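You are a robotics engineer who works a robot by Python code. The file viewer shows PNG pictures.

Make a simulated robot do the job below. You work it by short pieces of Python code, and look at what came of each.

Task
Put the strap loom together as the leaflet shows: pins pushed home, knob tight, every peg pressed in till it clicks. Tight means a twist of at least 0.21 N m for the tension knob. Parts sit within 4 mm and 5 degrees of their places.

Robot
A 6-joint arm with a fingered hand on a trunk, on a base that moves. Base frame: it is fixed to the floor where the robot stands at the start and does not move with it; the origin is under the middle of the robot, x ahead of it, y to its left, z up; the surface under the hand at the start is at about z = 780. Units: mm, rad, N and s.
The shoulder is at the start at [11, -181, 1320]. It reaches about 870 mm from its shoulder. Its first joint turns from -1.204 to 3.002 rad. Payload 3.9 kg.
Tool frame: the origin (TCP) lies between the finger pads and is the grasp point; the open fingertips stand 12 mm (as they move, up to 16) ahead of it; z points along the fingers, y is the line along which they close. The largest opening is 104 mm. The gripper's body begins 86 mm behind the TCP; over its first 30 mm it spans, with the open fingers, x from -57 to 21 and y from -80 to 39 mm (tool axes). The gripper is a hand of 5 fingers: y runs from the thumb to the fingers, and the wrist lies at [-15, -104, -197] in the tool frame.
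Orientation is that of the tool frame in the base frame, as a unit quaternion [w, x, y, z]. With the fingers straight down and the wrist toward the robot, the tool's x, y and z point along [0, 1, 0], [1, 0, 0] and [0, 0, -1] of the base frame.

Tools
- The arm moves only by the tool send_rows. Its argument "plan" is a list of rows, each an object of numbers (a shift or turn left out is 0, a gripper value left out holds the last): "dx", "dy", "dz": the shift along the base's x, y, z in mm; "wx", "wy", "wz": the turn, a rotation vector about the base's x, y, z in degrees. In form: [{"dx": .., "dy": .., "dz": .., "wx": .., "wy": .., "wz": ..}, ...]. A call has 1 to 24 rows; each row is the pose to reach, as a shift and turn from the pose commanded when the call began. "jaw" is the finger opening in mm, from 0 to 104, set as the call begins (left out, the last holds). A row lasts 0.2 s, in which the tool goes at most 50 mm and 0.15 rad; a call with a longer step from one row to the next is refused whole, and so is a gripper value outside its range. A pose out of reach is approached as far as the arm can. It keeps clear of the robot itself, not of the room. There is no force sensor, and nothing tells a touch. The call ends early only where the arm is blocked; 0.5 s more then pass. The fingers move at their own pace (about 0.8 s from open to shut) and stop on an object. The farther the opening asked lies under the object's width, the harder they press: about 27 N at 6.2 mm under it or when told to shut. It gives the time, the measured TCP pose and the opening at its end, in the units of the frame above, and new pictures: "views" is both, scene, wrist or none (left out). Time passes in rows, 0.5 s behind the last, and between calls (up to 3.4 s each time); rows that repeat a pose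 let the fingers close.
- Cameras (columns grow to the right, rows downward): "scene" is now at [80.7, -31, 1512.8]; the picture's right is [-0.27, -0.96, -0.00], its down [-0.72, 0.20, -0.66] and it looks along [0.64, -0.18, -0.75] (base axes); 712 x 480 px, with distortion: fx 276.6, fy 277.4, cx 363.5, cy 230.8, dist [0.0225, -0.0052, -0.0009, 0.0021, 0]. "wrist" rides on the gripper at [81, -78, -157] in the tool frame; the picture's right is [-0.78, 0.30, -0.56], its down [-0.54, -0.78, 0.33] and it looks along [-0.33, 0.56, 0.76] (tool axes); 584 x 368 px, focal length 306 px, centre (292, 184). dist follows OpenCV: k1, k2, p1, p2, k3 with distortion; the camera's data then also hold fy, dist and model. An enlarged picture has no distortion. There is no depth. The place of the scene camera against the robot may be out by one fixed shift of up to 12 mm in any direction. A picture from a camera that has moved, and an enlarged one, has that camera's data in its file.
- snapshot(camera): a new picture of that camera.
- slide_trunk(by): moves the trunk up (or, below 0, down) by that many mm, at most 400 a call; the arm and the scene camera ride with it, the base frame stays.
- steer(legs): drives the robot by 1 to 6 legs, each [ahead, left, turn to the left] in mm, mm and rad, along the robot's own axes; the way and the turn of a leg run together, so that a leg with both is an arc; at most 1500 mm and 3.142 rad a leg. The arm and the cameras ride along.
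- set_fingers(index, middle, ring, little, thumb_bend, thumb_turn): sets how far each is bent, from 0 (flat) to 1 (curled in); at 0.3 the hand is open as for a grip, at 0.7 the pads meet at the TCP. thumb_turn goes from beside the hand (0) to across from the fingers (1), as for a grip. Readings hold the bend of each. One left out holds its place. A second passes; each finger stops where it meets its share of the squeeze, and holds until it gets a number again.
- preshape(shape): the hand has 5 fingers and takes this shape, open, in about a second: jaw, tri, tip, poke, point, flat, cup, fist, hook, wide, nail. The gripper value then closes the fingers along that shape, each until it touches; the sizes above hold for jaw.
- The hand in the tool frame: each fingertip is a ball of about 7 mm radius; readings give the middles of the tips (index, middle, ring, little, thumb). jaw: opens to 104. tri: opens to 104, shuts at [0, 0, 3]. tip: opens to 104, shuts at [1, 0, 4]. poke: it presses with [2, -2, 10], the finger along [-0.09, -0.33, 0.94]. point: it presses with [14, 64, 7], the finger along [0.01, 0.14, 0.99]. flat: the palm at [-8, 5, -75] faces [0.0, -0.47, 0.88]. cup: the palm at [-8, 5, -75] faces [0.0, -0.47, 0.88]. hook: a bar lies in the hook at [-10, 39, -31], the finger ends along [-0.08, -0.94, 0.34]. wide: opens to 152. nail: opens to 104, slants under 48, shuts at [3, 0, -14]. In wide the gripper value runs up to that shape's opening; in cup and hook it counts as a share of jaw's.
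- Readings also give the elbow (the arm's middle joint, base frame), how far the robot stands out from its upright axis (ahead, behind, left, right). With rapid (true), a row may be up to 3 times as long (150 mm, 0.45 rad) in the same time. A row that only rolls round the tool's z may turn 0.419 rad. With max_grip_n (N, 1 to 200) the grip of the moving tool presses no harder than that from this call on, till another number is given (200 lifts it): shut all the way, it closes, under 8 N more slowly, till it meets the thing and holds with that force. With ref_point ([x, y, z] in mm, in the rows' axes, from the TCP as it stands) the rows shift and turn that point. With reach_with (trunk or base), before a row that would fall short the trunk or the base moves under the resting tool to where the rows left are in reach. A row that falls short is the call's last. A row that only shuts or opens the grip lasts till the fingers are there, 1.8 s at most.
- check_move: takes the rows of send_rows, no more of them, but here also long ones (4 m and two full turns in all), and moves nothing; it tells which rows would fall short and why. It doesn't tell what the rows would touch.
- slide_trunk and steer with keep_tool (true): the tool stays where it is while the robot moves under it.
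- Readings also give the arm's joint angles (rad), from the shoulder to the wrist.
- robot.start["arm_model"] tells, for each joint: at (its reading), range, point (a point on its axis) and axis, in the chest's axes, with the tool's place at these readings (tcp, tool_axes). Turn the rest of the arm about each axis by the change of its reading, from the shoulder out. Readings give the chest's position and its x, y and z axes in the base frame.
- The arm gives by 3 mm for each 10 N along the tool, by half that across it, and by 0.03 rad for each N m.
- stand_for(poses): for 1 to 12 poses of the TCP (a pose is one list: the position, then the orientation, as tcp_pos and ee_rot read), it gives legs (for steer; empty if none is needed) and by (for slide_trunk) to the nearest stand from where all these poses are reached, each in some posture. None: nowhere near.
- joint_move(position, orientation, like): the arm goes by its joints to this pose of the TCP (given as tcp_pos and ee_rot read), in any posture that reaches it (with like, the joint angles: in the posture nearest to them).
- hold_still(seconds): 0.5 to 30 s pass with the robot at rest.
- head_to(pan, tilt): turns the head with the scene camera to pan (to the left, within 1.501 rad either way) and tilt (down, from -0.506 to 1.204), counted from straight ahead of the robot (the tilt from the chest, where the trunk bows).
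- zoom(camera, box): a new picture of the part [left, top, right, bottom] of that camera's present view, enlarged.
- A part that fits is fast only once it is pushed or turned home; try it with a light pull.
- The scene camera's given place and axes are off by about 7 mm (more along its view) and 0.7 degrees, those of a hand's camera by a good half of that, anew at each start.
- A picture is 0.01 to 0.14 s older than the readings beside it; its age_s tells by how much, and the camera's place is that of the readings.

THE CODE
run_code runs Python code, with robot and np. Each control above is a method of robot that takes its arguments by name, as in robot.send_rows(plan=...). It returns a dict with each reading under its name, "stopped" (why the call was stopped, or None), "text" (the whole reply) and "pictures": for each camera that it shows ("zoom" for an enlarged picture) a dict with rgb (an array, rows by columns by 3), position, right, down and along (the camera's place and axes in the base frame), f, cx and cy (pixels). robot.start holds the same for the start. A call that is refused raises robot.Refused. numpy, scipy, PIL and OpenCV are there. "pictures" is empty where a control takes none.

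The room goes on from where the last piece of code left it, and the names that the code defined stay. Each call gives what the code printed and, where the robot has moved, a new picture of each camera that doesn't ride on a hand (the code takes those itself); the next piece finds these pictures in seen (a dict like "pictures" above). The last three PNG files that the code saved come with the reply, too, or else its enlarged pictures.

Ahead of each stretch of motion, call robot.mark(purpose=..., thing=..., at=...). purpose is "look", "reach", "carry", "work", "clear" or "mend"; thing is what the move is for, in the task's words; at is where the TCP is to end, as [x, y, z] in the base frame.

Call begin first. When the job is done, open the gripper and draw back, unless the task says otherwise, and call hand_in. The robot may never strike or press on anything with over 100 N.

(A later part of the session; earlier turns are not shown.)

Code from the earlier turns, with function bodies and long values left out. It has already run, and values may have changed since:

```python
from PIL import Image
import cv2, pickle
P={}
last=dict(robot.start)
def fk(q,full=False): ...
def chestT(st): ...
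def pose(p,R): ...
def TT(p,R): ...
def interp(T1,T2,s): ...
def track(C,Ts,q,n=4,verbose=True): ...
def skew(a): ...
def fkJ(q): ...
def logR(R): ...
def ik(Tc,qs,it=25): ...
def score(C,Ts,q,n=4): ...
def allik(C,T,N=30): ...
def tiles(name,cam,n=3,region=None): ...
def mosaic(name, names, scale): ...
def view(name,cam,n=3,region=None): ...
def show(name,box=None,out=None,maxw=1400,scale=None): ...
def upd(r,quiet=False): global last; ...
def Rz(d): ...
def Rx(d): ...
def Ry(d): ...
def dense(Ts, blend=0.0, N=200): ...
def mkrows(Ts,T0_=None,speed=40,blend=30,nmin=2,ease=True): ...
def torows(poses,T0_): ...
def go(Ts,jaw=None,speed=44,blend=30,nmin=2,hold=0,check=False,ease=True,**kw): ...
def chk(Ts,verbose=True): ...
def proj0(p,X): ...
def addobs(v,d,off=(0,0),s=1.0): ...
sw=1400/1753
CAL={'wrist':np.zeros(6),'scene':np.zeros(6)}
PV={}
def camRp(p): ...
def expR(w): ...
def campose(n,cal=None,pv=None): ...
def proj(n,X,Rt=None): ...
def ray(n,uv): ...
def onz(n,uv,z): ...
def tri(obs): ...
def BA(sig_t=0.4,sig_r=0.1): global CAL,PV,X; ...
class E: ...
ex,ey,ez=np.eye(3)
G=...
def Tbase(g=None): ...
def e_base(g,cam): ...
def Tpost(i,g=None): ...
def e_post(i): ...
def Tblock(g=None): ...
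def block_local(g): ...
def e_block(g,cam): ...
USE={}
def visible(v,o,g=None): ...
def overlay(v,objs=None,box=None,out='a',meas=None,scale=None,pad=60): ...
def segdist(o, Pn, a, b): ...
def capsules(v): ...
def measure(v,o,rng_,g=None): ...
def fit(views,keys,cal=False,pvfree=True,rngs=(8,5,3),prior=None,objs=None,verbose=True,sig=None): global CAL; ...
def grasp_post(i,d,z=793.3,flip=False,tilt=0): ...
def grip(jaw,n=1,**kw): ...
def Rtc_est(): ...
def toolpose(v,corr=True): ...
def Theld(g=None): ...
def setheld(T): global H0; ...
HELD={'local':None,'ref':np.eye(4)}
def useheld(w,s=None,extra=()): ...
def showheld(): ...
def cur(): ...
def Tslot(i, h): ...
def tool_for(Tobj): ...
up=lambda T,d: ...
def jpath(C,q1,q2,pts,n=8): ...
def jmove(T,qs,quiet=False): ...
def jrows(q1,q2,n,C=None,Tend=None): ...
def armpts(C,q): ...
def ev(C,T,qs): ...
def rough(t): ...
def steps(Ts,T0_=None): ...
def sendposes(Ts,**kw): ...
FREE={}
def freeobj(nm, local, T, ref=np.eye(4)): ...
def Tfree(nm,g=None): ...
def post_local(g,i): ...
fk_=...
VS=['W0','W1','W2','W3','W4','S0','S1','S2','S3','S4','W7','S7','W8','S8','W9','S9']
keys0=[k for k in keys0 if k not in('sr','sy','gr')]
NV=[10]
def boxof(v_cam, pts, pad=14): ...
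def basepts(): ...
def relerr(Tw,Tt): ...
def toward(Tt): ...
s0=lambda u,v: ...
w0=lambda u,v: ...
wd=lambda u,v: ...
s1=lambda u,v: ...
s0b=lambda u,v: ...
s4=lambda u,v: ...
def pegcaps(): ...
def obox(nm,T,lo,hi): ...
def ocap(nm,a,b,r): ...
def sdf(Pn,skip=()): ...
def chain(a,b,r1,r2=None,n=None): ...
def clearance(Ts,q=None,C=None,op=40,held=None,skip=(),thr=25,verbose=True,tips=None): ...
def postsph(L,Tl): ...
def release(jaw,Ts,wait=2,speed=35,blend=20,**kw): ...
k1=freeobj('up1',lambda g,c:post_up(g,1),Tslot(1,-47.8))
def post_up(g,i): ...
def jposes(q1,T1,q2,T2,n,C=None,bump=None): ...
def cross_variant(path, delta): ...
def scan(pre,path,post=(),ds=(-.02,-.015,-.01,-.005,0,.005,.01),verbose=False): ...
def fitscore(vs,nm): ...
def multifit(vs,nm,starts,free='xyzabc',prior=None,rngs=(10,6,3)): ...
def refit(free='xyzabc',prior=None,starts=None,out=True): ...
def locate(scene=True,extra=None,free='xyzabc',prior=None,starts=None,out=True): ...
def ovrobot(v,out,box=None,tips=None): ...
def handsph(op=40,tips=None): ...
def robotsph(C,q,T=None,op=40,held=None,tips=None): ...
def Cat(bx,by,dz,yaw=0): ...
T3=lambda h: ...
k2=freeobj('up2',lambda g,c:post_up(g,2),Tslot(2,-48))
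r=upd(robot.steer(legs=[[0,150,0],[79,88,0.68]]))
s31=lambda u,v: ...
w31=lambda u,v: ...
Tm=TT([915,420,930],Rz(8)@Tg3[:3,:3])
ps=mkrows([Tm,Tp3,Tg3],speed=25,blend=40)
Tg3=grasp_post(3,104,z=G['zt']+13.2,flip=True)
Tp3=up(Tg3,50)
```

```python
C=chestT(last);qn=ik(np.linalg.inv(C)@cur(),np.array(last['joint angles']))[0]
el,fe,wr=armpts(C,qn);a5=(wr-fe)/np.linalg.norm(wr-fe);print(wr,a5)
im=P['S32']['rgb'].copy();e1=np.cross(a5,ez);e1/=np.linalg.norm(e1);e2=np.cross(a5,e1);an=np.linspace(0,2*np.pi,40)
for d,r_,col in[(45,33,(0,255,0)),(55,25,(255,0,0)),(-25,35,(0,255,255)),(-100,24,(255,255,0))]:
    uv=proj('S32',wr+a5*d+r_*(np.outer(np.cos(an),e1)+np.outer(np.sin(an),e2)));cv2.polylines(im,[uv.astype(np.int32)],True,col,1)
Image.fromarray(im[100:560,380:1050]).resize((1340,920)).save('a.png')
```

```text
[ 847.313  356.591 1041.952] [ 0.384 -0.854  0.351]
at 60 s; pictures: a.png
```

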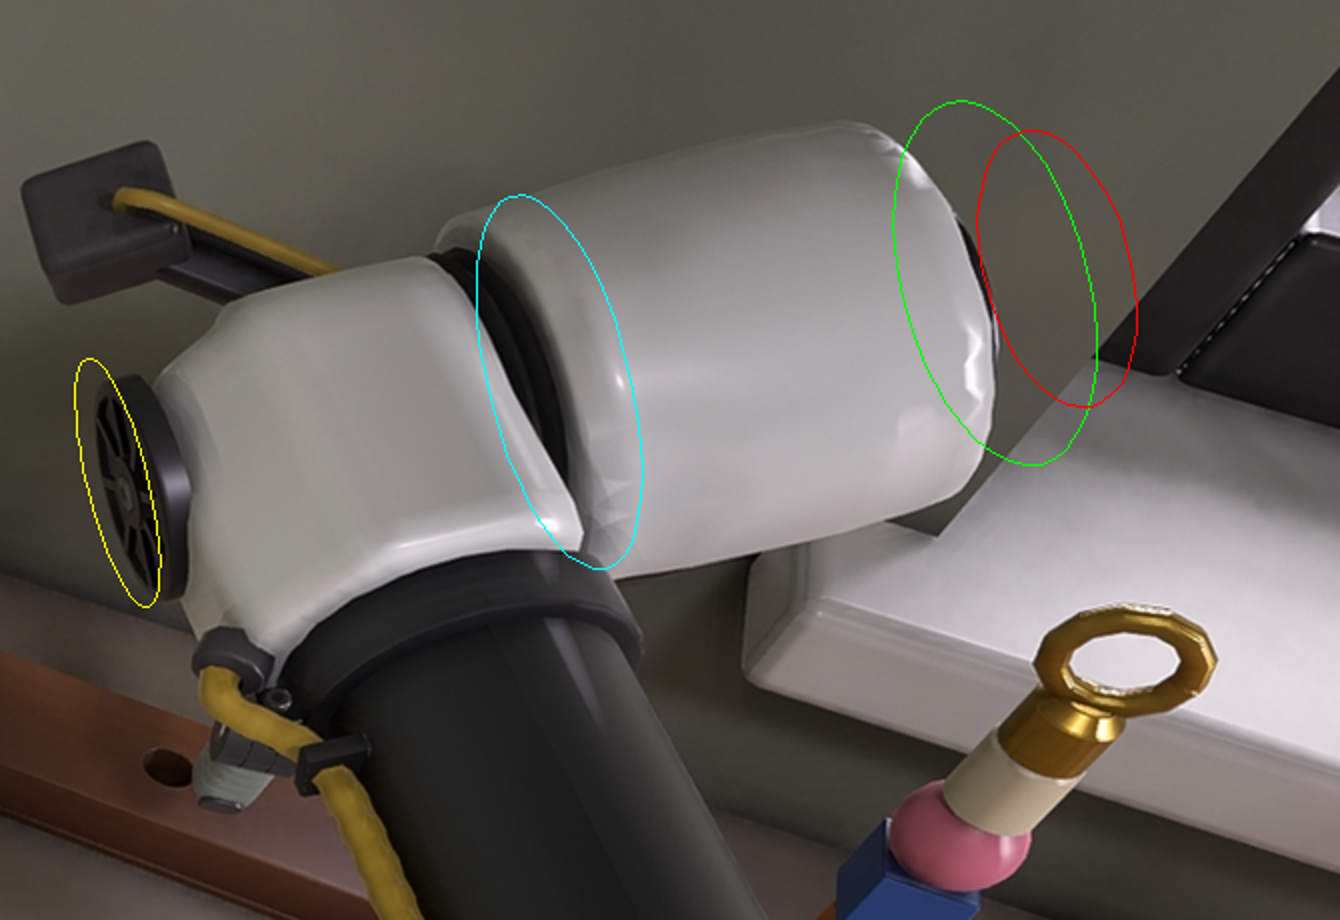

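```python
Tg3=grasp_post(3,104,z=G['zt']+13.4,flip=True)@TT([0,-0.3,0],np.eye(3))
go([up(Tg3,28),Tg3],speed=18,blend=12)
grip(0)
HELD.update(local=lambda g,c:post_local(g,3),ref=TT([-104,0,0],np.eye(3)))
setheld(np.linalg.inv(cur())@Tpost(3)@TT([104,0,0],Rz(-1)))
Tw=locate(scene=False,extra=[]);overlay(HELD['w'],box=(0,0,1753,1105))
```

```text
t 62.1 tcp [956.5, 350.7, 793.6] rot [-0.002, 0.74, 0.673, 0.003] open 52.6 q [0.394, 0.684, 0.0, 1.033, 0.298, -0.934, 0.581] stopped None
  off target [ 1.21 -0.66 -0.11] [ 0.34 -0.1  -0.01]
t 63.7 tcp [956.5, 350.7, 793.6] rot [-0.002, 0.74, 0.673, 0.003] open 31.8 q [0.394, 0.684, 0.0, 1.033, 0.3, -0.932, 0.579] stopped None
[[4.7, 25.2, 3.9], [-10.5, 24.2, 4.2], [-28.9, 22.7, 1.4], [-43.2, 21.4, -11.8], [1.2, -24.2, 3.1]] [0.57, 0.57, 0.58, 0.61, 0.57, 1.0]
score 64
fW33_x=-1.10(0.39) fW33_y=0.96(0.44) fW33_z=0.24(0.56) fW33_a=-0.44(0.26) fW33_b=-0.56(0.56) fW33_c=-2.78(0.29)
  W33 91 med 0.22 in 0.84 [-0. -0.  0. -0.  0. -0.]
held at [1.624 0.058 4.225] axes x [-0.998 -0.066 -0.017] z [ 0.016  0.009 -1.   ]
a box (0, 0, 1753, 1105) scale 0.799
at 64 s; pictures: scene, a.png
```

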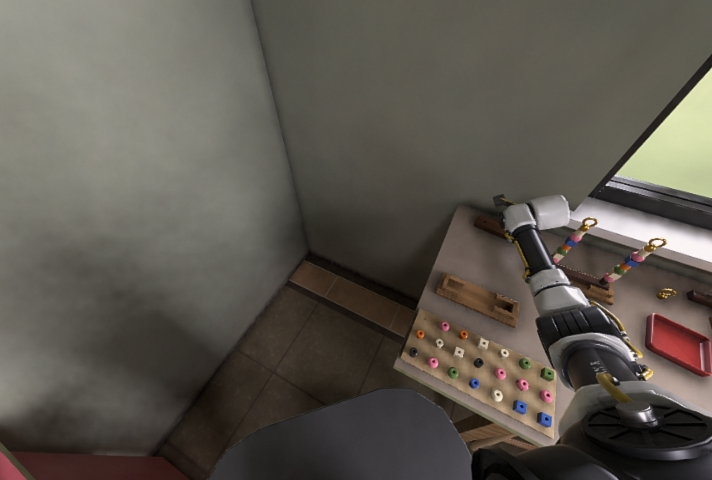

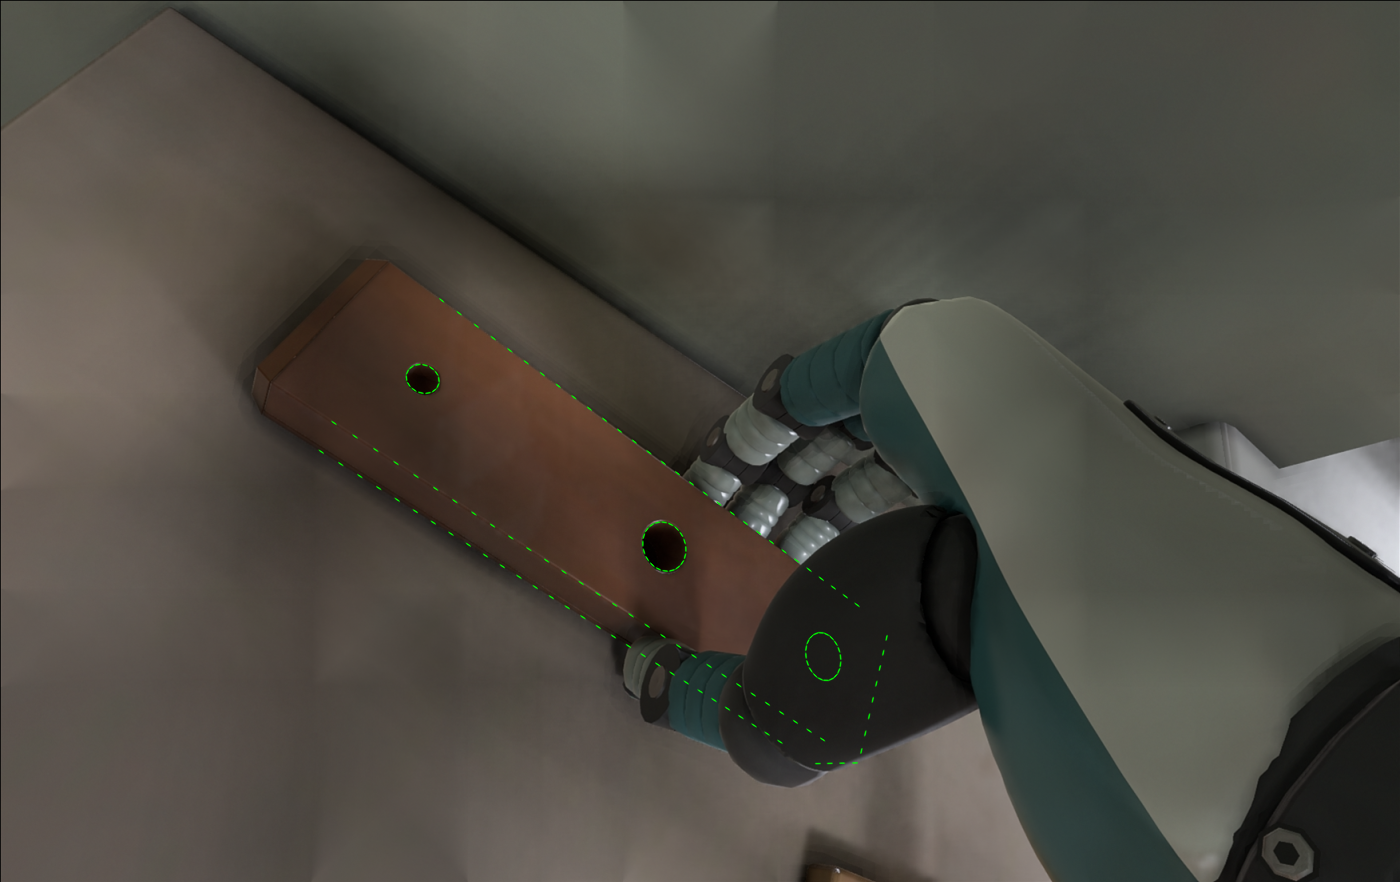

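```python
qI=np.array([.47,.5,0,1.35,1.75,-.72,-2.75]);hs=postsph(168,Theld()@HELD['ref'])
for st in [(140,-60,-70,0),(140,-120,-70,0),(140,-180,-70,0),(140,-60,-130,0),(140,-120,-130,0),(140,-180,-130,0),(140,-120,-130,-0.2),(140,-40,-130,-0.3)]:
    Cc=Cat(*st);print(st)
    for h in(50,-48):
        T=tool_for(Tslot(3,h));w,_=clearance([T],q=qI,C=Cc,op=40,thr=30,verbose=False,skip=['post3']);print('  ',ev(Cc,T,qI),w)
```

```text
(140, -60, -70, 0)
   [0.5, 0.49, 1.44, 1.56, -0.76, -2.6] e0 sv0.25 elbow [ 318. -394. 1001.] fore [ 610. -426. 1079.] wrist [ 627. -455. 1027.] {}
   [0.52, 0.43, 1.11, 1.82, -0.8, -3.0] e8 sv0.22 elbow [ 328. -378.  998.] fore [ 625. -446.  990.] wrist [ 627. -455.  929.] {('hand', 'table'): (26, 0), ('hand', 'peg2'): (26, 0), ('arm', 'peg2'): (26, 0)}
(140, -120, -70, 0)
   [0.46, 0.34, 1.55, 1.32, -0.75, -2.48] e0 sv0.27 elbow [ 318. -409.  978.] fore [ 607. -421. 1074.] wrist [ 627. -455. 1027.] {}
   [0.46, 0.32, 1.26, 1.62, -0.72, -2.91] e0 sv0.22 elbow [ 318. -402.  975.] fore [ 620. -440.  989.] wrist [ 627. -455.  929.] {('hand', 'table'): (26, 0), ('hand', 'peg2'): (26, 0), ('arm', 'peg2'): (26, 0)}
(140, -180, -70, 0)
   [0.45, 0.17, 1.61, 1.11, -0.77, -2.41] e0 sv0.30 elbow [ 320. -416.  963.] fore [ 605. -418. 1072.] wrist [ 627. -455. 1027.] {}
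   [0.43, 0.18, 1.35, 1.42, -0.68, -2.82] e0 sv0.23 elbow [ 314. -418.  960.] fore [ 617. -435.  987.] wrist [ 627. -455.  929.] {('hand', 'table'): (26, 0), ('hand', 'peg2'): (26, 0), ('arm', 'peg2'): (26, 0)}
(140, -60, -130, 0)
   [0.52, 0.55, 1.63, 1.43, -0.77, -2.34] e0 sv0.27 elbow [ 325. -411.  945.] fore [ 603. -416. 1068.] wrist [ 627. -455. 1027.] {}
   [0.48, 0.49, 1.42, 1.65, -0.74, -2.71] e0 sv0.24 elbow [ 316. -395.  929.] fore [ 614. -430.  984.] wrist [ 627. -455.  929.] {('hand', 'table'): (26, 0), ('hand', 'peg2'): (26, 0), ('arm', 'peg2'): (26, 0)}
(140, -120, -130, 0)
   [0.51, 0.38, 1.73, 1.18, -0.81, -2.23] e0 sv0.30 elbow [ 332. -420.  919.] fore [ 600. -413. 1063.] wrist [ 627. -455. 1027.] {}
   [0.44, 0.35, 1.54, 1.41, -0.72, -2.58] e0 sv0.25 elbow [ 314. -412.  906.] fore [ 610. -425.  980.] wrist [ 627. -455.  929.] {('hand', 'table'): (26, 0), ('hand', 'peg2'): (26, 0), ('arm', 'peg2'): (26, 0), ('arm', 'peg7'): (27, 0)}
(140, -180, -130, 0)
   [0.51, 0.18, 1.78, 0.97, -0.86, -2.2] e0 sv0.34 elbow [ 339. -418.  903.] fore [ 599. -412. 1061.] wrist [ 627. -455. 1027.] {}
   [0.43, 0.18, 1.6, 1.18, -0.73, -2.51] e0 sv0.27 elbow [ 315. -419.  890.] fore [ 607. -422.  977.] wrist [ 627. -455.  929.] {('hand', 'table'): (26, 0), ('hand', 'peg2'): (26, 0), ('arm', 'peg2'): (26, 0), ('arm', 'peg6'): (25, 0), ('arm', 'peg7'): (19, 0)}
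(140, -120, -130, -0.2)
   [0.67, 0.06, 1.56, 1.1, -0.99, -2.41] e0 sv0.36 elbow [ 341. -363.  929.] fore [ 605. -418. 1072.] wrist [ 627. -455. 1027.] {}
   [0.61, 0.08, 1.36, 1.29, -0.89, -2.72] e0 sv0.30 elbow [ 324. -365.  917.] fore [ 614. -430.  984.] wrist [ 627. -455.  929.] {('hand', 'table'): (26, 0), ('hand', 'peg2'): (26, 0), ('arm', 'peg2'): (26, 0)}
(140, -40, -130, -0.3)
   [0.82, 0.12, 1.3, 1.29, -1.04, -2.58] e0 sv0.33 elbow [ 343. -330.  964.] fore [ 610. -425. 1078.] wrist [ 627. -455. 1027.] {}
   [0.8, 0.12, 1.04, 1.47, -0.99, -2.91] e0 sv0.25 elbow [ 338. -330.  959.] fore [ 620. -440.  989.] wrist [ 627. -455.  929.] {('hand', 'table'): (26, 0), ('hand', 'peg2'): (26, 0), ('arm', 'peg2'): (26, 0)}
at 64 s; pictures: none, as the robot has not moved
```

```python
def Bnow():
    C=chestT(last);x,y,h=last['robot x, y, heading'];yaw=np.arctan2(-C[0,1],C[1,1]);return TT([x,y,0],Rz(np.degrees(yaw)))
C=chestT(last);qn=np.array(last['joint angles']);BC=TT([140,-80,0],np.eye(3))
Tfin=tool_for(Tslot(3,130));Tfin[:3,3]+=[-90,0,0];Tcar=Bnow()@np.linalg.inv(BC)@Tfin
qc,e=ik(np.linalg.inv(C)@Tcar,qI,80);print(qc,e,Tcar[:3,3])
T1=up(cur(),50);T1[:3,3]+=[-6,6,0];Tl=up(cur(),110);Tl[:3,3]+=[-45,45,0];ql=ik(np.linalg.inv(C)@Tl,qn,60)[0]
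path=jposes(ql,Tl,qc,Tcar,12);print(np.array([T[:3,3] for T,q in path]).round(0))
ps=mkrows([T1,Tl]+[p[0] for p in path],speed=46,blend=25);print(len(ps),steps(ps))
clearance(ps,held=hs,skip=['post3'],thr=60);chk(ps[-24:])
dr=[TT([179.7-42*s,522.4-110*s,0],Rz(40*(1-s))) for s in np.linspace(0,1,5)]+[TT([138,412-492*s,0],np.eye(3)) for s in np.linspace(0,1,6)]
for B in dr:
    M=B@np.linalg.inv(Bnow());print((M@Tcar)[:3,3].round(0),clearance([M@Tcar],q=qc,C=M@C,held=hs,thr=100,verbose=False,skip=['post3'])[0])
```

```text
[ 0.22   0.686  0.     2.01   1.293 -0.631 -2.041] 0.0010376507496815393 [ 819.274  689.672 1082.317]
[[ 907.  424.  904.]
 [ 901.  450.  907.]
 [ 896.  477.  912.]
 [ 891.  503.  920.]
 [ 886.  530.  930.]
 [ 881.  556.  944.]
 [ 875.  583.  960.]
 [ 867.  608.  979.]
 [ 858.  632. 1001.]
 [ 847.  655. 1026.]
 [ 834.  674. 1054.]
 [ 819.  690. 1082.]]
26 (np.float64(44.27790613512582), np.float64(0.13349116203714745))
ikerr 0.0 q end [ 0.22  0.69  2.01  1.29 -0.63 -2.04] min [ 0.22  0.69  1.06  0.32 -1.3  -2.04] max [ 0.39  0.8   2.01  1.29 -0.63  0.75] 
  close: {('hand', 'table'): (17, 0), ('hand', 'beadL'): (33, 0), ('hand', 'sill'): (46, 0), ('hand', 'wall'): (15, 0), ('arm', 'beadL'): (36, 0), ('held', 'table'): (14, 0), ('held', 'beadL'): (57, 1), ('held', 'beadstand'): (35, 0), ('held', 'sill'): (59, 0), ('held', 'wall'): (44, 0)}
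every row is in reach
[ 819.  692. 1082.] {}
[ 828.  551. 1082.] {}
[ 817.  408. 1082.] {}
[ 786.  267. 1082.] {('held', 'beadL'): (52, 0)}
[ 736.  132. 1082.] {('held', 'beadR'): (93, 0)}
[ 736.  131. 1082.] {('held', 'beadR'): (92, 0)}
[ 736.   33. 1082.] {}
[ 736.  -66. 1082.] {}
[ 736. -164. 1082.] {('hand', 'post2'): (97, 0), ('held', 'post1'): (84, 0)}
[ 736. -262. 1082.] {('hand', 'peg0'): (87, 0), ('hand', 'peg1'): (96, 0), ('hand', 'peg5'): (97, 0), ('hand', 'post2'): (82, 0), ('held', 'post2'): (79, 0)}
[ 736. -361. 1082.] {('hand', 'peg1'): (96, 0), ('hand', 'peg2'): (87, 0), ('hand', 'peg3'): (97, 0), ('hand', 'peg7'): (99, 0), ('hand', 'post2'): (94, 0)}
at 64 s; pictures: scene
```

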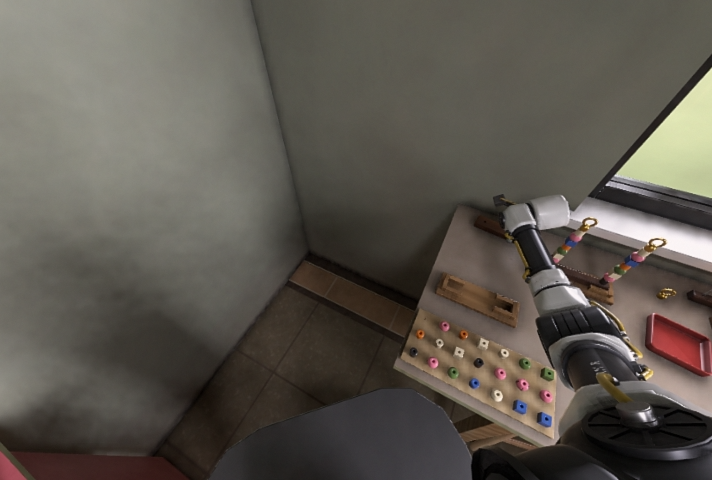

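```python
robot.mark(purpose='carry',thing='two-hole upright',at=tool_for(Tslot(3,-48))[:3,3].round(0).tolist())
ps=mkrows([T1,Tl]+[p[0] for p in path],speed=49.3,blend=25);print(len(ps),steps(ps))
if len(ps)<=24 and steps(ps)[1]<0.1495: sendposes(ps)
else: go([T1,Tl]+[p[0] for p in path],speed=46,blend=25)
Tw=locate(scene=False,extra=[]);overlay(HELD['w'],box=(0,0,1753,1105))
```

```text
24 (np.float64(48.3916917429103), np.float64(0.14551714722468434))
t 69.2 tcp [819.3, 688.4, 1083.2] rot [0.67, -0.251, 0.668, 0.203] open 30.9 q [0.222, 0.682, 0.0, 2.019, 1.283, -0.639, -2.03] stopped None
  off target [ 0.32 -0.9   0.39] [ 0.02 -0.06  0.27]
score 67
fW34_x=0.24(0.40) fW34_y=0.42(0.44) fW34_z=-1.09(0.59) fW34_a=0.22(0.21) fW34_b=-0.19(0.53) fW34_c=1.55(0.26)
  W34 88 med 0.10 in 0.75 [ 0.  0.  0.  0. -0.  0.]
held at [1.339 0.447 5.317] axes x [-0.999 -0.039 -0.02 ] z [ 0.019  0.006 -1.   ]
a box (0, 0, 1753, 1105) scale 0.799
at 69 s; pictures: scene, a.png
```

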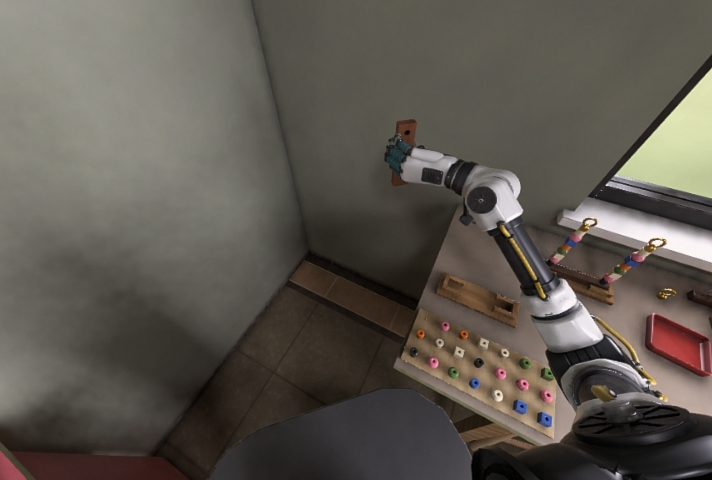

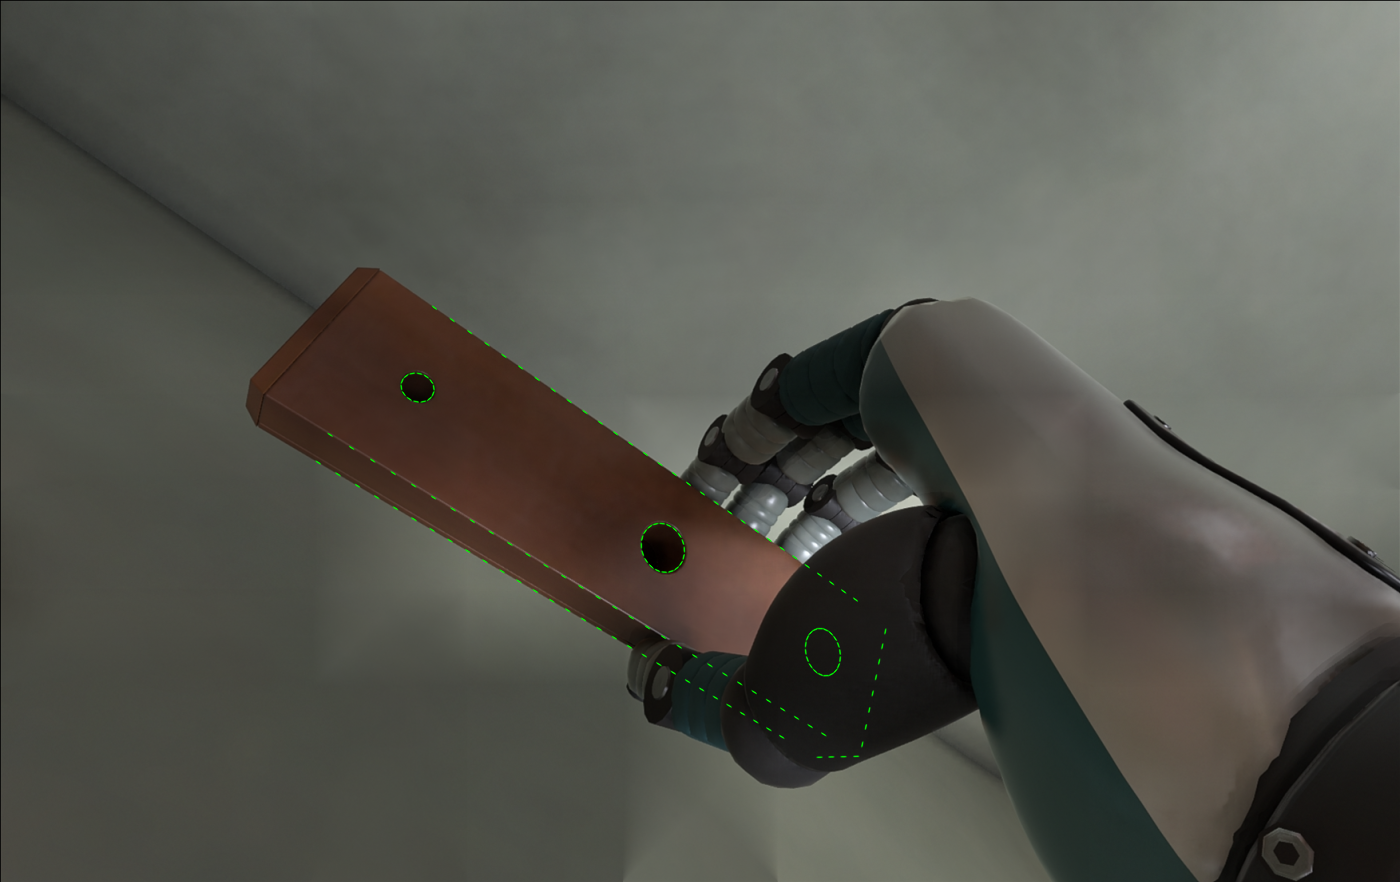

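```python
r=upd(robot.steer(legs=[[-79,-88,-0.68],[0,-492,0]]));print(last['robot x, y, heading'],last['chest position'],last['chest axes'])
C=chestT(last)
print(clearance([up(cur(),-60)],held=hs,skip=['post3'],thr=60,verbose=False)[0])
if abs(last['robot x, y, heading'][1]+80)<25 and abs(last['robot x, y, heading'][2])<0.06:
    r=upd(robot.slide_trunk(by=-60));print(last['chest position'],last['chest axes'])
    Tw=locate();relerr(Tw,Tslot(3,50));overlay(HELD['w'],box=(0,0,1753,1105),out='a');overlay(HELD['s'],out='b')
```

```text
t 74.7 tcp [740.0, -353.9, 1081.9] rot [0.7, -0.012, 0.713, -0.034] open 30.9 q [0.222, 0.675, 0.0, 2.025, 1.271, -0.644, -2.025] stopped None
[144.1, -82.9, 0.011] [123.7, -88.1, 1248.1] [[0.9994, 0.0113, -0.0314], [-0.0112, 0.9999, 0.0046], [0.0314, -0.0043, 0.9995]]
{('hand', 'peg1'): (42, 0), ('hand', 'peg2'): (28, 0), ('hand', 'peg3'): (48, 0), ('hand', 'peg7'): (53, 0)}
t 76.1 tcp [741.7, -353.6, 1024.8] rot [0.701, -0.013, 0.712, -0.035] open 30.9 q [0.223, 0.724, 0.0, 2.065, 1.272, -0.602, -1.99] stopped None
[134.8, -84.6, 1187.8] [[0.9972, 0.0114, -0.0734], [-0.0112, 0.9999, 0.0032], [0.0734, -0.0024, 0.9973]]
score 94
fW35_x=-0.37(0.12) fW35_y=0.44(0.13) fW35_z=0.12(0.21) fW35_a=0.09(0.28) fW35_b=0.42(0.23) fW35_c=-0.18(0.12)
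  W35 409 med 0.49 in 0.75 [-0.264  0.348  0.032  0.031  0.032  0.17 ]
  S35 548 med 0.21 in 0.92 [-0.174  0.174  0.052  0.006 -0.044  0.022]
held at [1.734 0.302 5.604] axes x [-0.999 -0.042 -0.013] z [ 0.012  0.006 -1.   ]
error in base axes [-85.32  -0.46  22.35] deg [-1.33  0.06  1.07]
a box (0, 0, 1753, 1105) scale 0.799
b box (41, 0, 1016, 823) scale 1.215
at 76 s; pictures: scene, a.png, b.png
```

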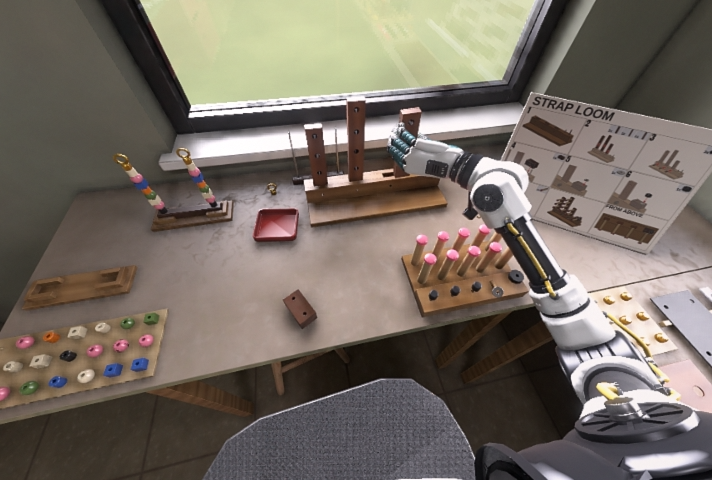

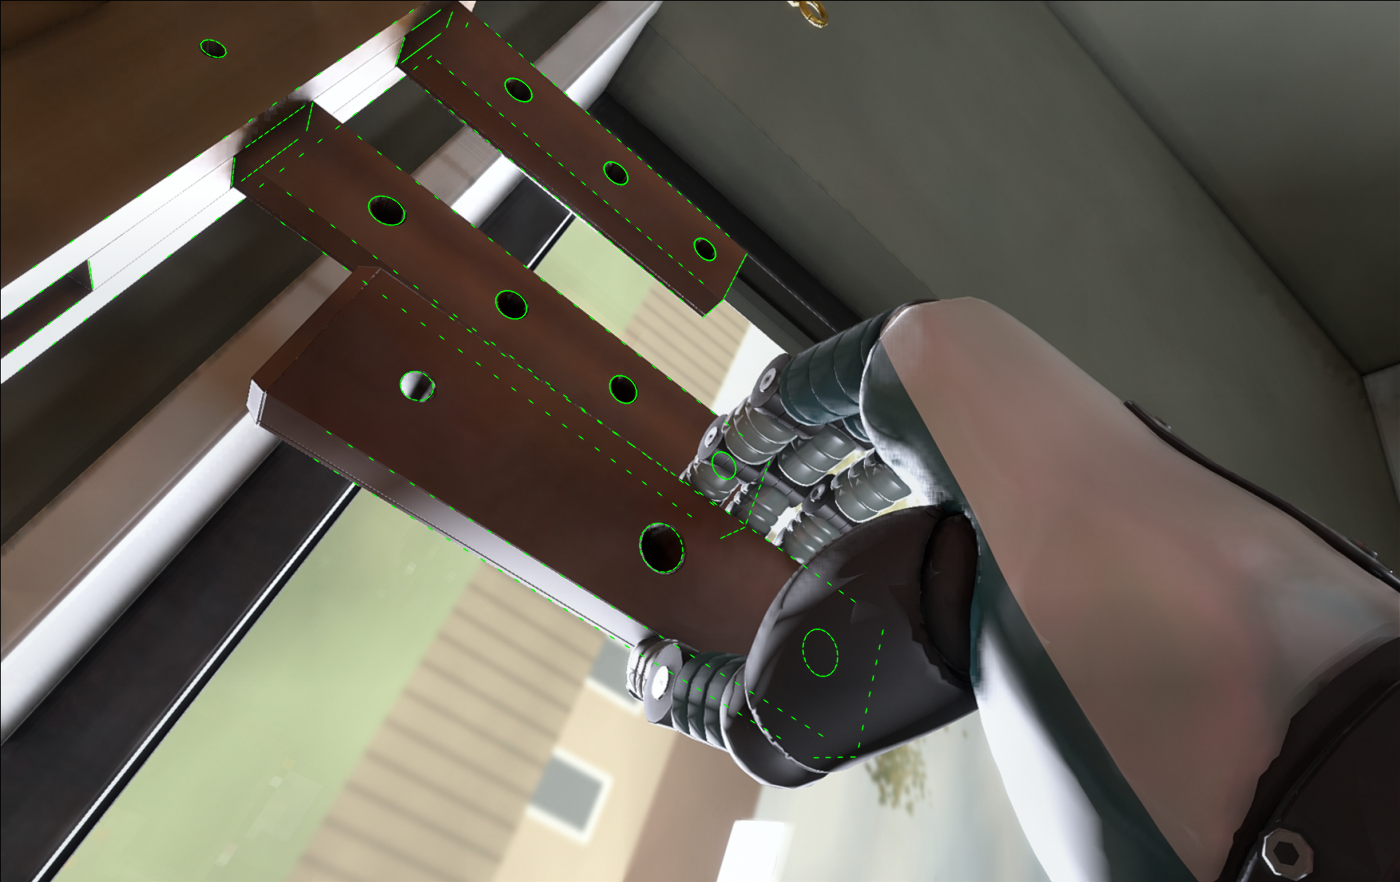

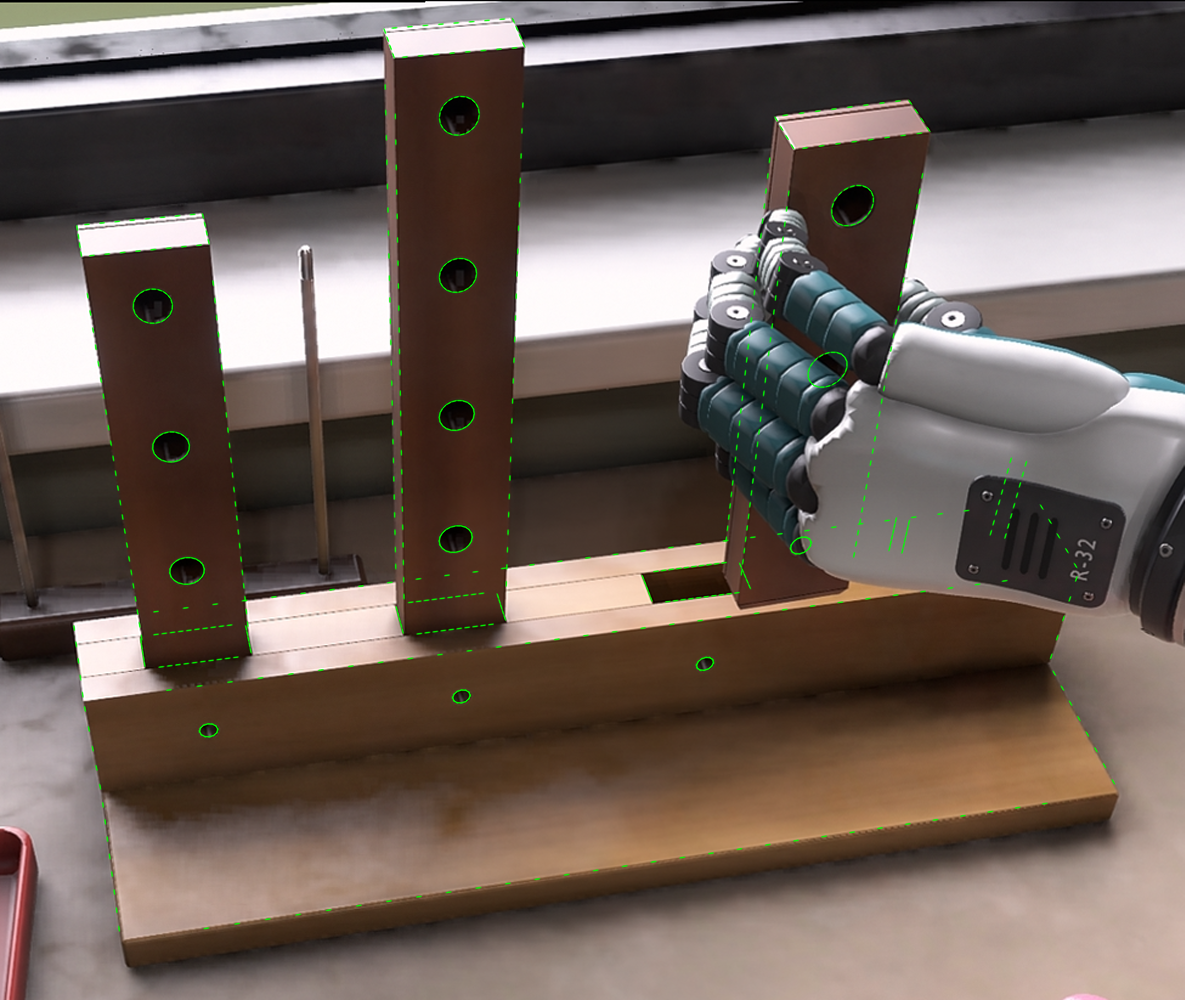

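```python
VS2=VS+['W22','S22','W30','S30','W35','S35']
kk=keys0+fk_+k1+k2+FREE['fW22'][2]+FREE['fW35'][2]
for v in('W22','S22'): USE[v]=['fW22','base','up1']
fit(VS2,kk,cal=True,rngs=(4,3),verbose=False);print(CAL,{k:round(G[k],2) for k in('zt','bx','by','bz','byaw','bL','mx','m1','m2','m3','pz','gy','gx','pt','pw','kH')})
for v in('W35','S35','W9','W22'):print(v,PV[v])
HELD['T']=Tfree('fW35');setheld(np.linalg.inv(toolpose('W35'))@HELD['T']@np.linalg.inv(HELD['ref']));relerr(Tfree('up1'),Tslot(1,-48));relerr(Tfree('up2'),Tslot(2,-48))
Ts=[toward(Tslot(3,45)@TT([0,0,8],np.eye(3))),toward(Tslot(3,5))]
clearance(mkrows(Ts,speed=20)+[toward(Tslot(3,-48))],held=hs,skip=['post3','beam'],thr=35)
go(Ts,speed=30,blend=25)
Tw=locate();relerr(Tw,Tslot(3,5));overlay(HELD['w'],box=(0,0,1100,900),out='a')
```

```text
{'wrist': array([ 0.508, -0.202,  0.831, -0.21 , -0.441, -0.094]), 'scene': array([ 1.136, -7.623, -6.876, -0.73 ,  1.243, -0.029])} {'zt': 780.44, 'bx': 813.52, 'by': -315.24, 'bz': 846.1, 'byaw': -3.12, 'bL': 399.08, 'mx': 22.13, 'm1': 154.74, 'm2': 54.8, 'm3': -45.15, 'pz': 23.85, 'gy': -128.43, 'gx': 21.93, 'pt': 17.44, 'pw': 39.86, 'kH': 31.56}
W35 [-0.233  0.188 -0.158  0.008  0.061  0.062]
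S35 [ 0.059  0.234  0.03  -0.014 -0.004 -0.001]
W9 [ 0.262  0.073 -0.111  0.02  -0.024  0.043]
W22 [-0.089 -0.31   0.137 -0.08   0.002 -0.019]
error in base axes [-0.33  0.07  0.09] deg [ 0.02 -0.08  0.15]
error in base axes [-0.61  0.36 -0.11] deg [ 0.03 -0.03  0.03]
ikerr 0.1 q end [ 0.44  0.47  1.48  1.6  -0.7  -2.67] min [ 0.24  0.47  1.48  1.32 -0.72 -2.67] max [ 0.46  0.73  2.02  1.6  -0.6  -2.04] 
  close: {('hand', 'peg2'): (24, 8), ('hand', 'post2'): (34, 8), ('hand', 'table'): (23, 8), ('hand', 'peg3'): (33, 8), ('arm', 'peg2'): (23, 8), ('arm', 'peg3'): (32, 8), ('arm', 'peg7'): (32, 8), ('held', 'table'): (18, 8), ('held', 'foot'): (2, 8)}
t 78.3 tcp [827.0, -361.6, 955.7] rot [0.699, 0.001, 0.714, -0.032] open 30.1 q [0.456, 0.478, 0.0, 1.623, 1.422, -0.721, -2.416] stopped None
  off target [-0.23  0.37 -1.39] [0.14 0.36 0.15]
score 103
fW36_x=0.04(0.10) fW36_y=-0.73(0.11) fW36_z=0.29(0.16) fW36_a=-0.39(0.28) fW36_b=0.26(0.23) fW36_c=0.54(0.10)
  W36 364 med 0.38 in 0.84 [ 0.247 -0.248 -0.354 -0.001  0.026 -0.038]
  S36 474 med 0.17 in 0.91 [-0.216  0.109  0.229  0.005 -0.011  0.001]
held at [1.33  0.1   5.227] axes x [-0.999 -0.035 -0.01 ] z [ 0.009  0.012 -1.   ]
error in base axes [-1.38 -1.4  -1.13] deg [-0.42  0.59 -0.27]
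a box (0, 0, 1100, 900) scale 1.111
at 78 s; pictures: scene, a.png
```

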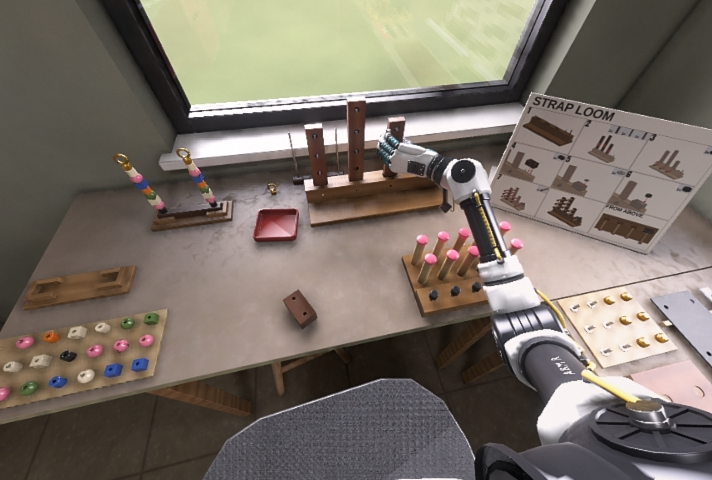

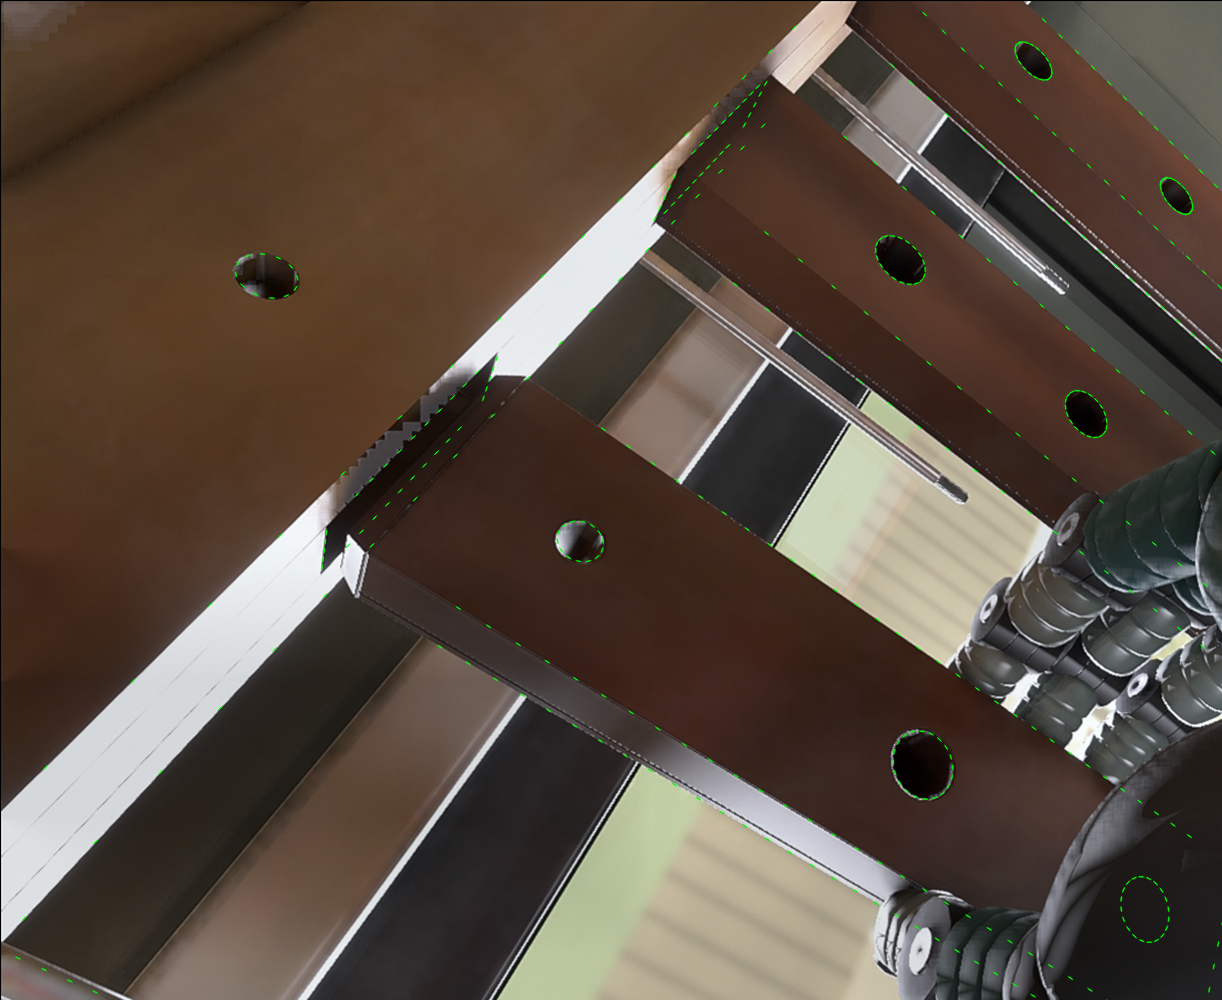

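```python
sendposes([toward(Tslot(3,h)) for h in(3.5,1,-3,-9,-18)])
Tw=locate(scene=False,starts=[(0,0,0,0,0,0),(0,0,0,0,0,1.5),(0,0,0,0,0,-1.5)]);d,r_=relerr(Tw,Tslot(3,-18))
if np.abs(d).max()<2 and np.abs(r_).max()<2:
    robot.mark(purpose='work',thing='two-hole upright',at=toward(Tslot(3,-48))[:3,3].round(0).tolist())
    sendposes([toward(Tslot(3,h)) for h in(-24,-34,-43,-48,-50.5)])
    Tw=locate(starts=[(0,0,0,0,0,0),(2,0,0,0,0,0)]);relerr(Tw,Tslot(3,-48))
overlay(HELD['w'],box=(0,0,1753,1105),out='a')
```

```text
t 79.7 tcp [826.2, -361.4, 934.2] rot [0.702, 0.005, 0.711, -0.03] open 30.2 q [0.443, 0.471, 0.0, 1.571, 1.503, -0.7, -2.524] stopped None
  off target [-1.94 -0.18 -0.15] [-0.09  0.07 -0.27]
score 50
fW37_x=-0.34(0.16) fW37_y=0.28(0.28) fW37_z=-2.79(0.53) fW37_a=1.69(0.30) fW37_b=-1.68(0.66) fW37_c=-1.32(0.31)
  W37 174 med 0.88 in 0.56 [ 0.984 -0.566 -0.335 -0.018  0.069 -0.173]
held at [1.155 1.129 6.815] axes x [-0.998 -0.058 -0.04 ] z [ 0.041 -0.018 -0.999]
error in base axes [ 3.48  2.51 -0.04] deg [ 1.23 -1.63  1.44]
a box (0, 0, 1753, 1105) scale 0.799
at 80 s; pictures: scene, a.png
```

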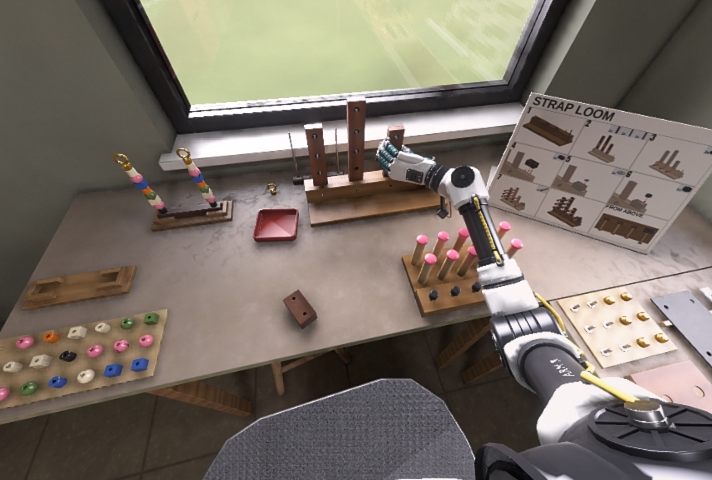

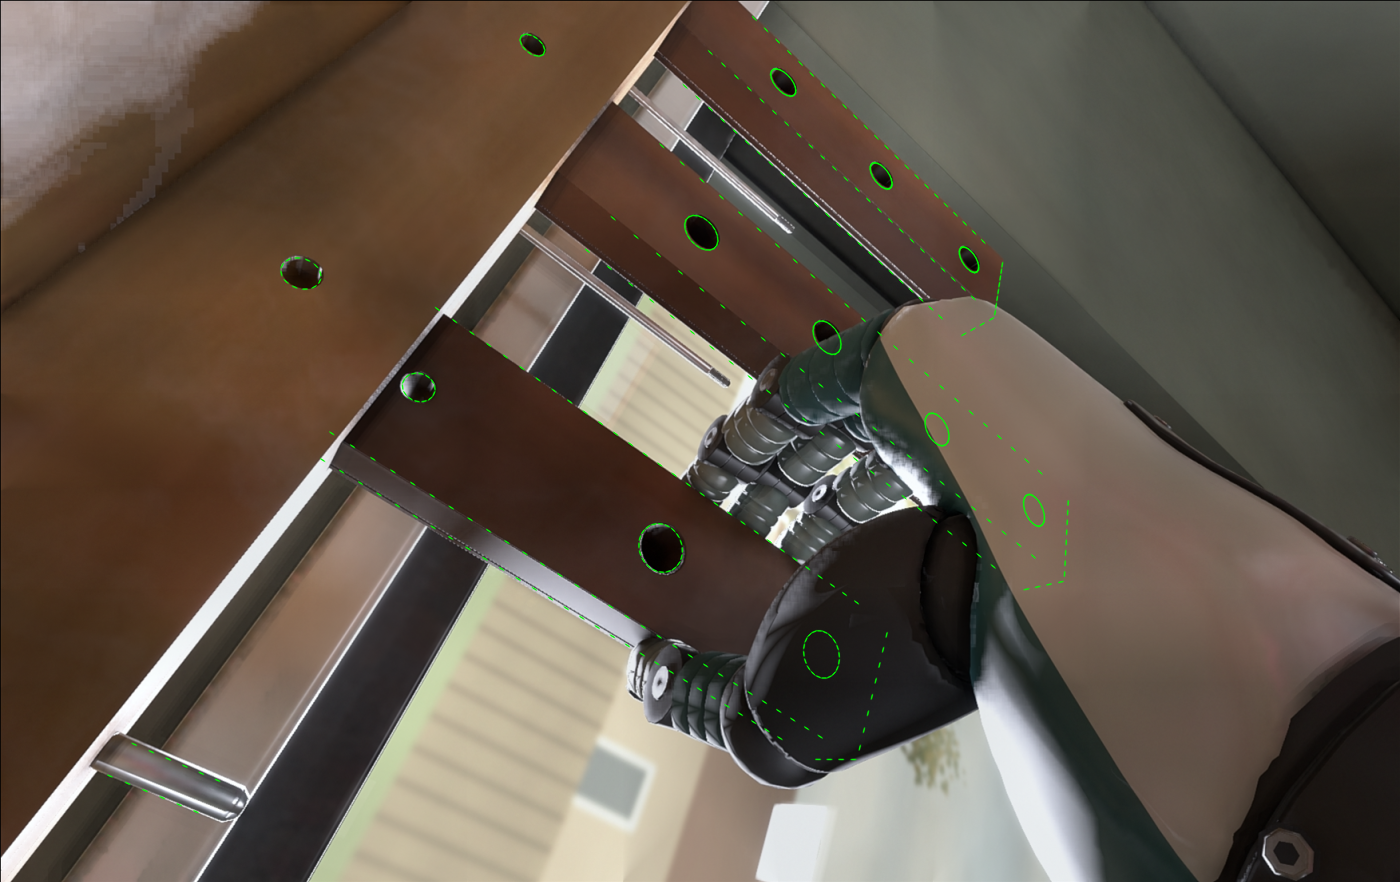

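```python
setheld(np.linalg.inv(toolpose('W36'))@Tfree('fW36')@np.linalg.inv(HELD['ref']))
Tw=locate(starts=[(0,0,0,0,0,0),(0,0,0,0,0,1.5),(0,0,0,0,0,-1.5)]);d,r_=relerr(Tw,Tslot(3,-18))
if np.abs(d).max()<2 and np.abs(r_).max()<2:
    robot.mark(purpose='work',thing='two-hole upright',at=toward(Tslot(3,-48))[:3,3].round(0).tolist())
    sendposes([toward(Tslot(3,h)) for h in(-24,-34,-43,-48,-50.5)])
    Tw=locate(starts=[(0,0,0,0,0,0),(2,0,0,0,0,0)]);relerr(Tw,Tslot(3,-48))
overlay(HELD['w'],box=(0,0,1753,1105),out='a');overlay(HELD['s'],out='b')
```

```text
score 86
fW38_x=-0.49(0.13) fW38_y=-0.76(0.12) fW38_z=-1.44(0.19) fW38_a=0.21(0.28) fW38_b=-0.37(0.24) fW38_c=-0.65(0.11)
  W38 197 med 0.77 in 0.66 [ 1.124 -0.557 -0.289  0.     0.077 -0.199]
  S38 431 med 0.18 in 0.90 [-0.12   0.07   0.126  0.018 -0.016 -0.008]
held at [1.404 0.148 5.288] axes x [-0.999 -0.046 -0.017] z [ 0.017  0.007 -1.   ]
error in base axes [-0.22  0.23 -0.25] deg [ 0.56 -0.32 -0.04]
t 81.0 tcp [828.0, -360.2, 903.6] rot [0.702, 0.0, 0.712, -0.029] open 30.2 q [0.443, 0.454, 0.0, 1.485, 1.585, -0.707, -2.66] stopped None
  off target [ 2.36 -0.82  1.11] [ 0.12 -0.23  0.3 ]
score 68
fW39_x=0.98(0.22) fW39_y=0.21(0.21) fW39_z=0.69(0.28) fW39_a=-0.10(0.40) fW39_b=0.63(0.44) fW39_c=0.50(0.18)
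  W39 244 med 0.32 in 0.84 [-0.452  0.254  0.448  0.099 -0.071  0.078]
  S39 414 med 0.19 in 0.89 [-0.109  0.212  0.171 -0.002 -0.01   0.003]
held at [1.069 0.057 5.164] axes x [-0.999 -0.036 -0.006] z [ 0.005  0.009 -1.   ]
error in base axes [-0.32 -0.3   0.03] deg [-0.37  0.36  0.32]
a box (0, 0, 1753, 1105) scale 0.799
b box (42, 0, 1016, 658) scale 1.437
at 81 s; pictures: scene, a.png, b.png
```

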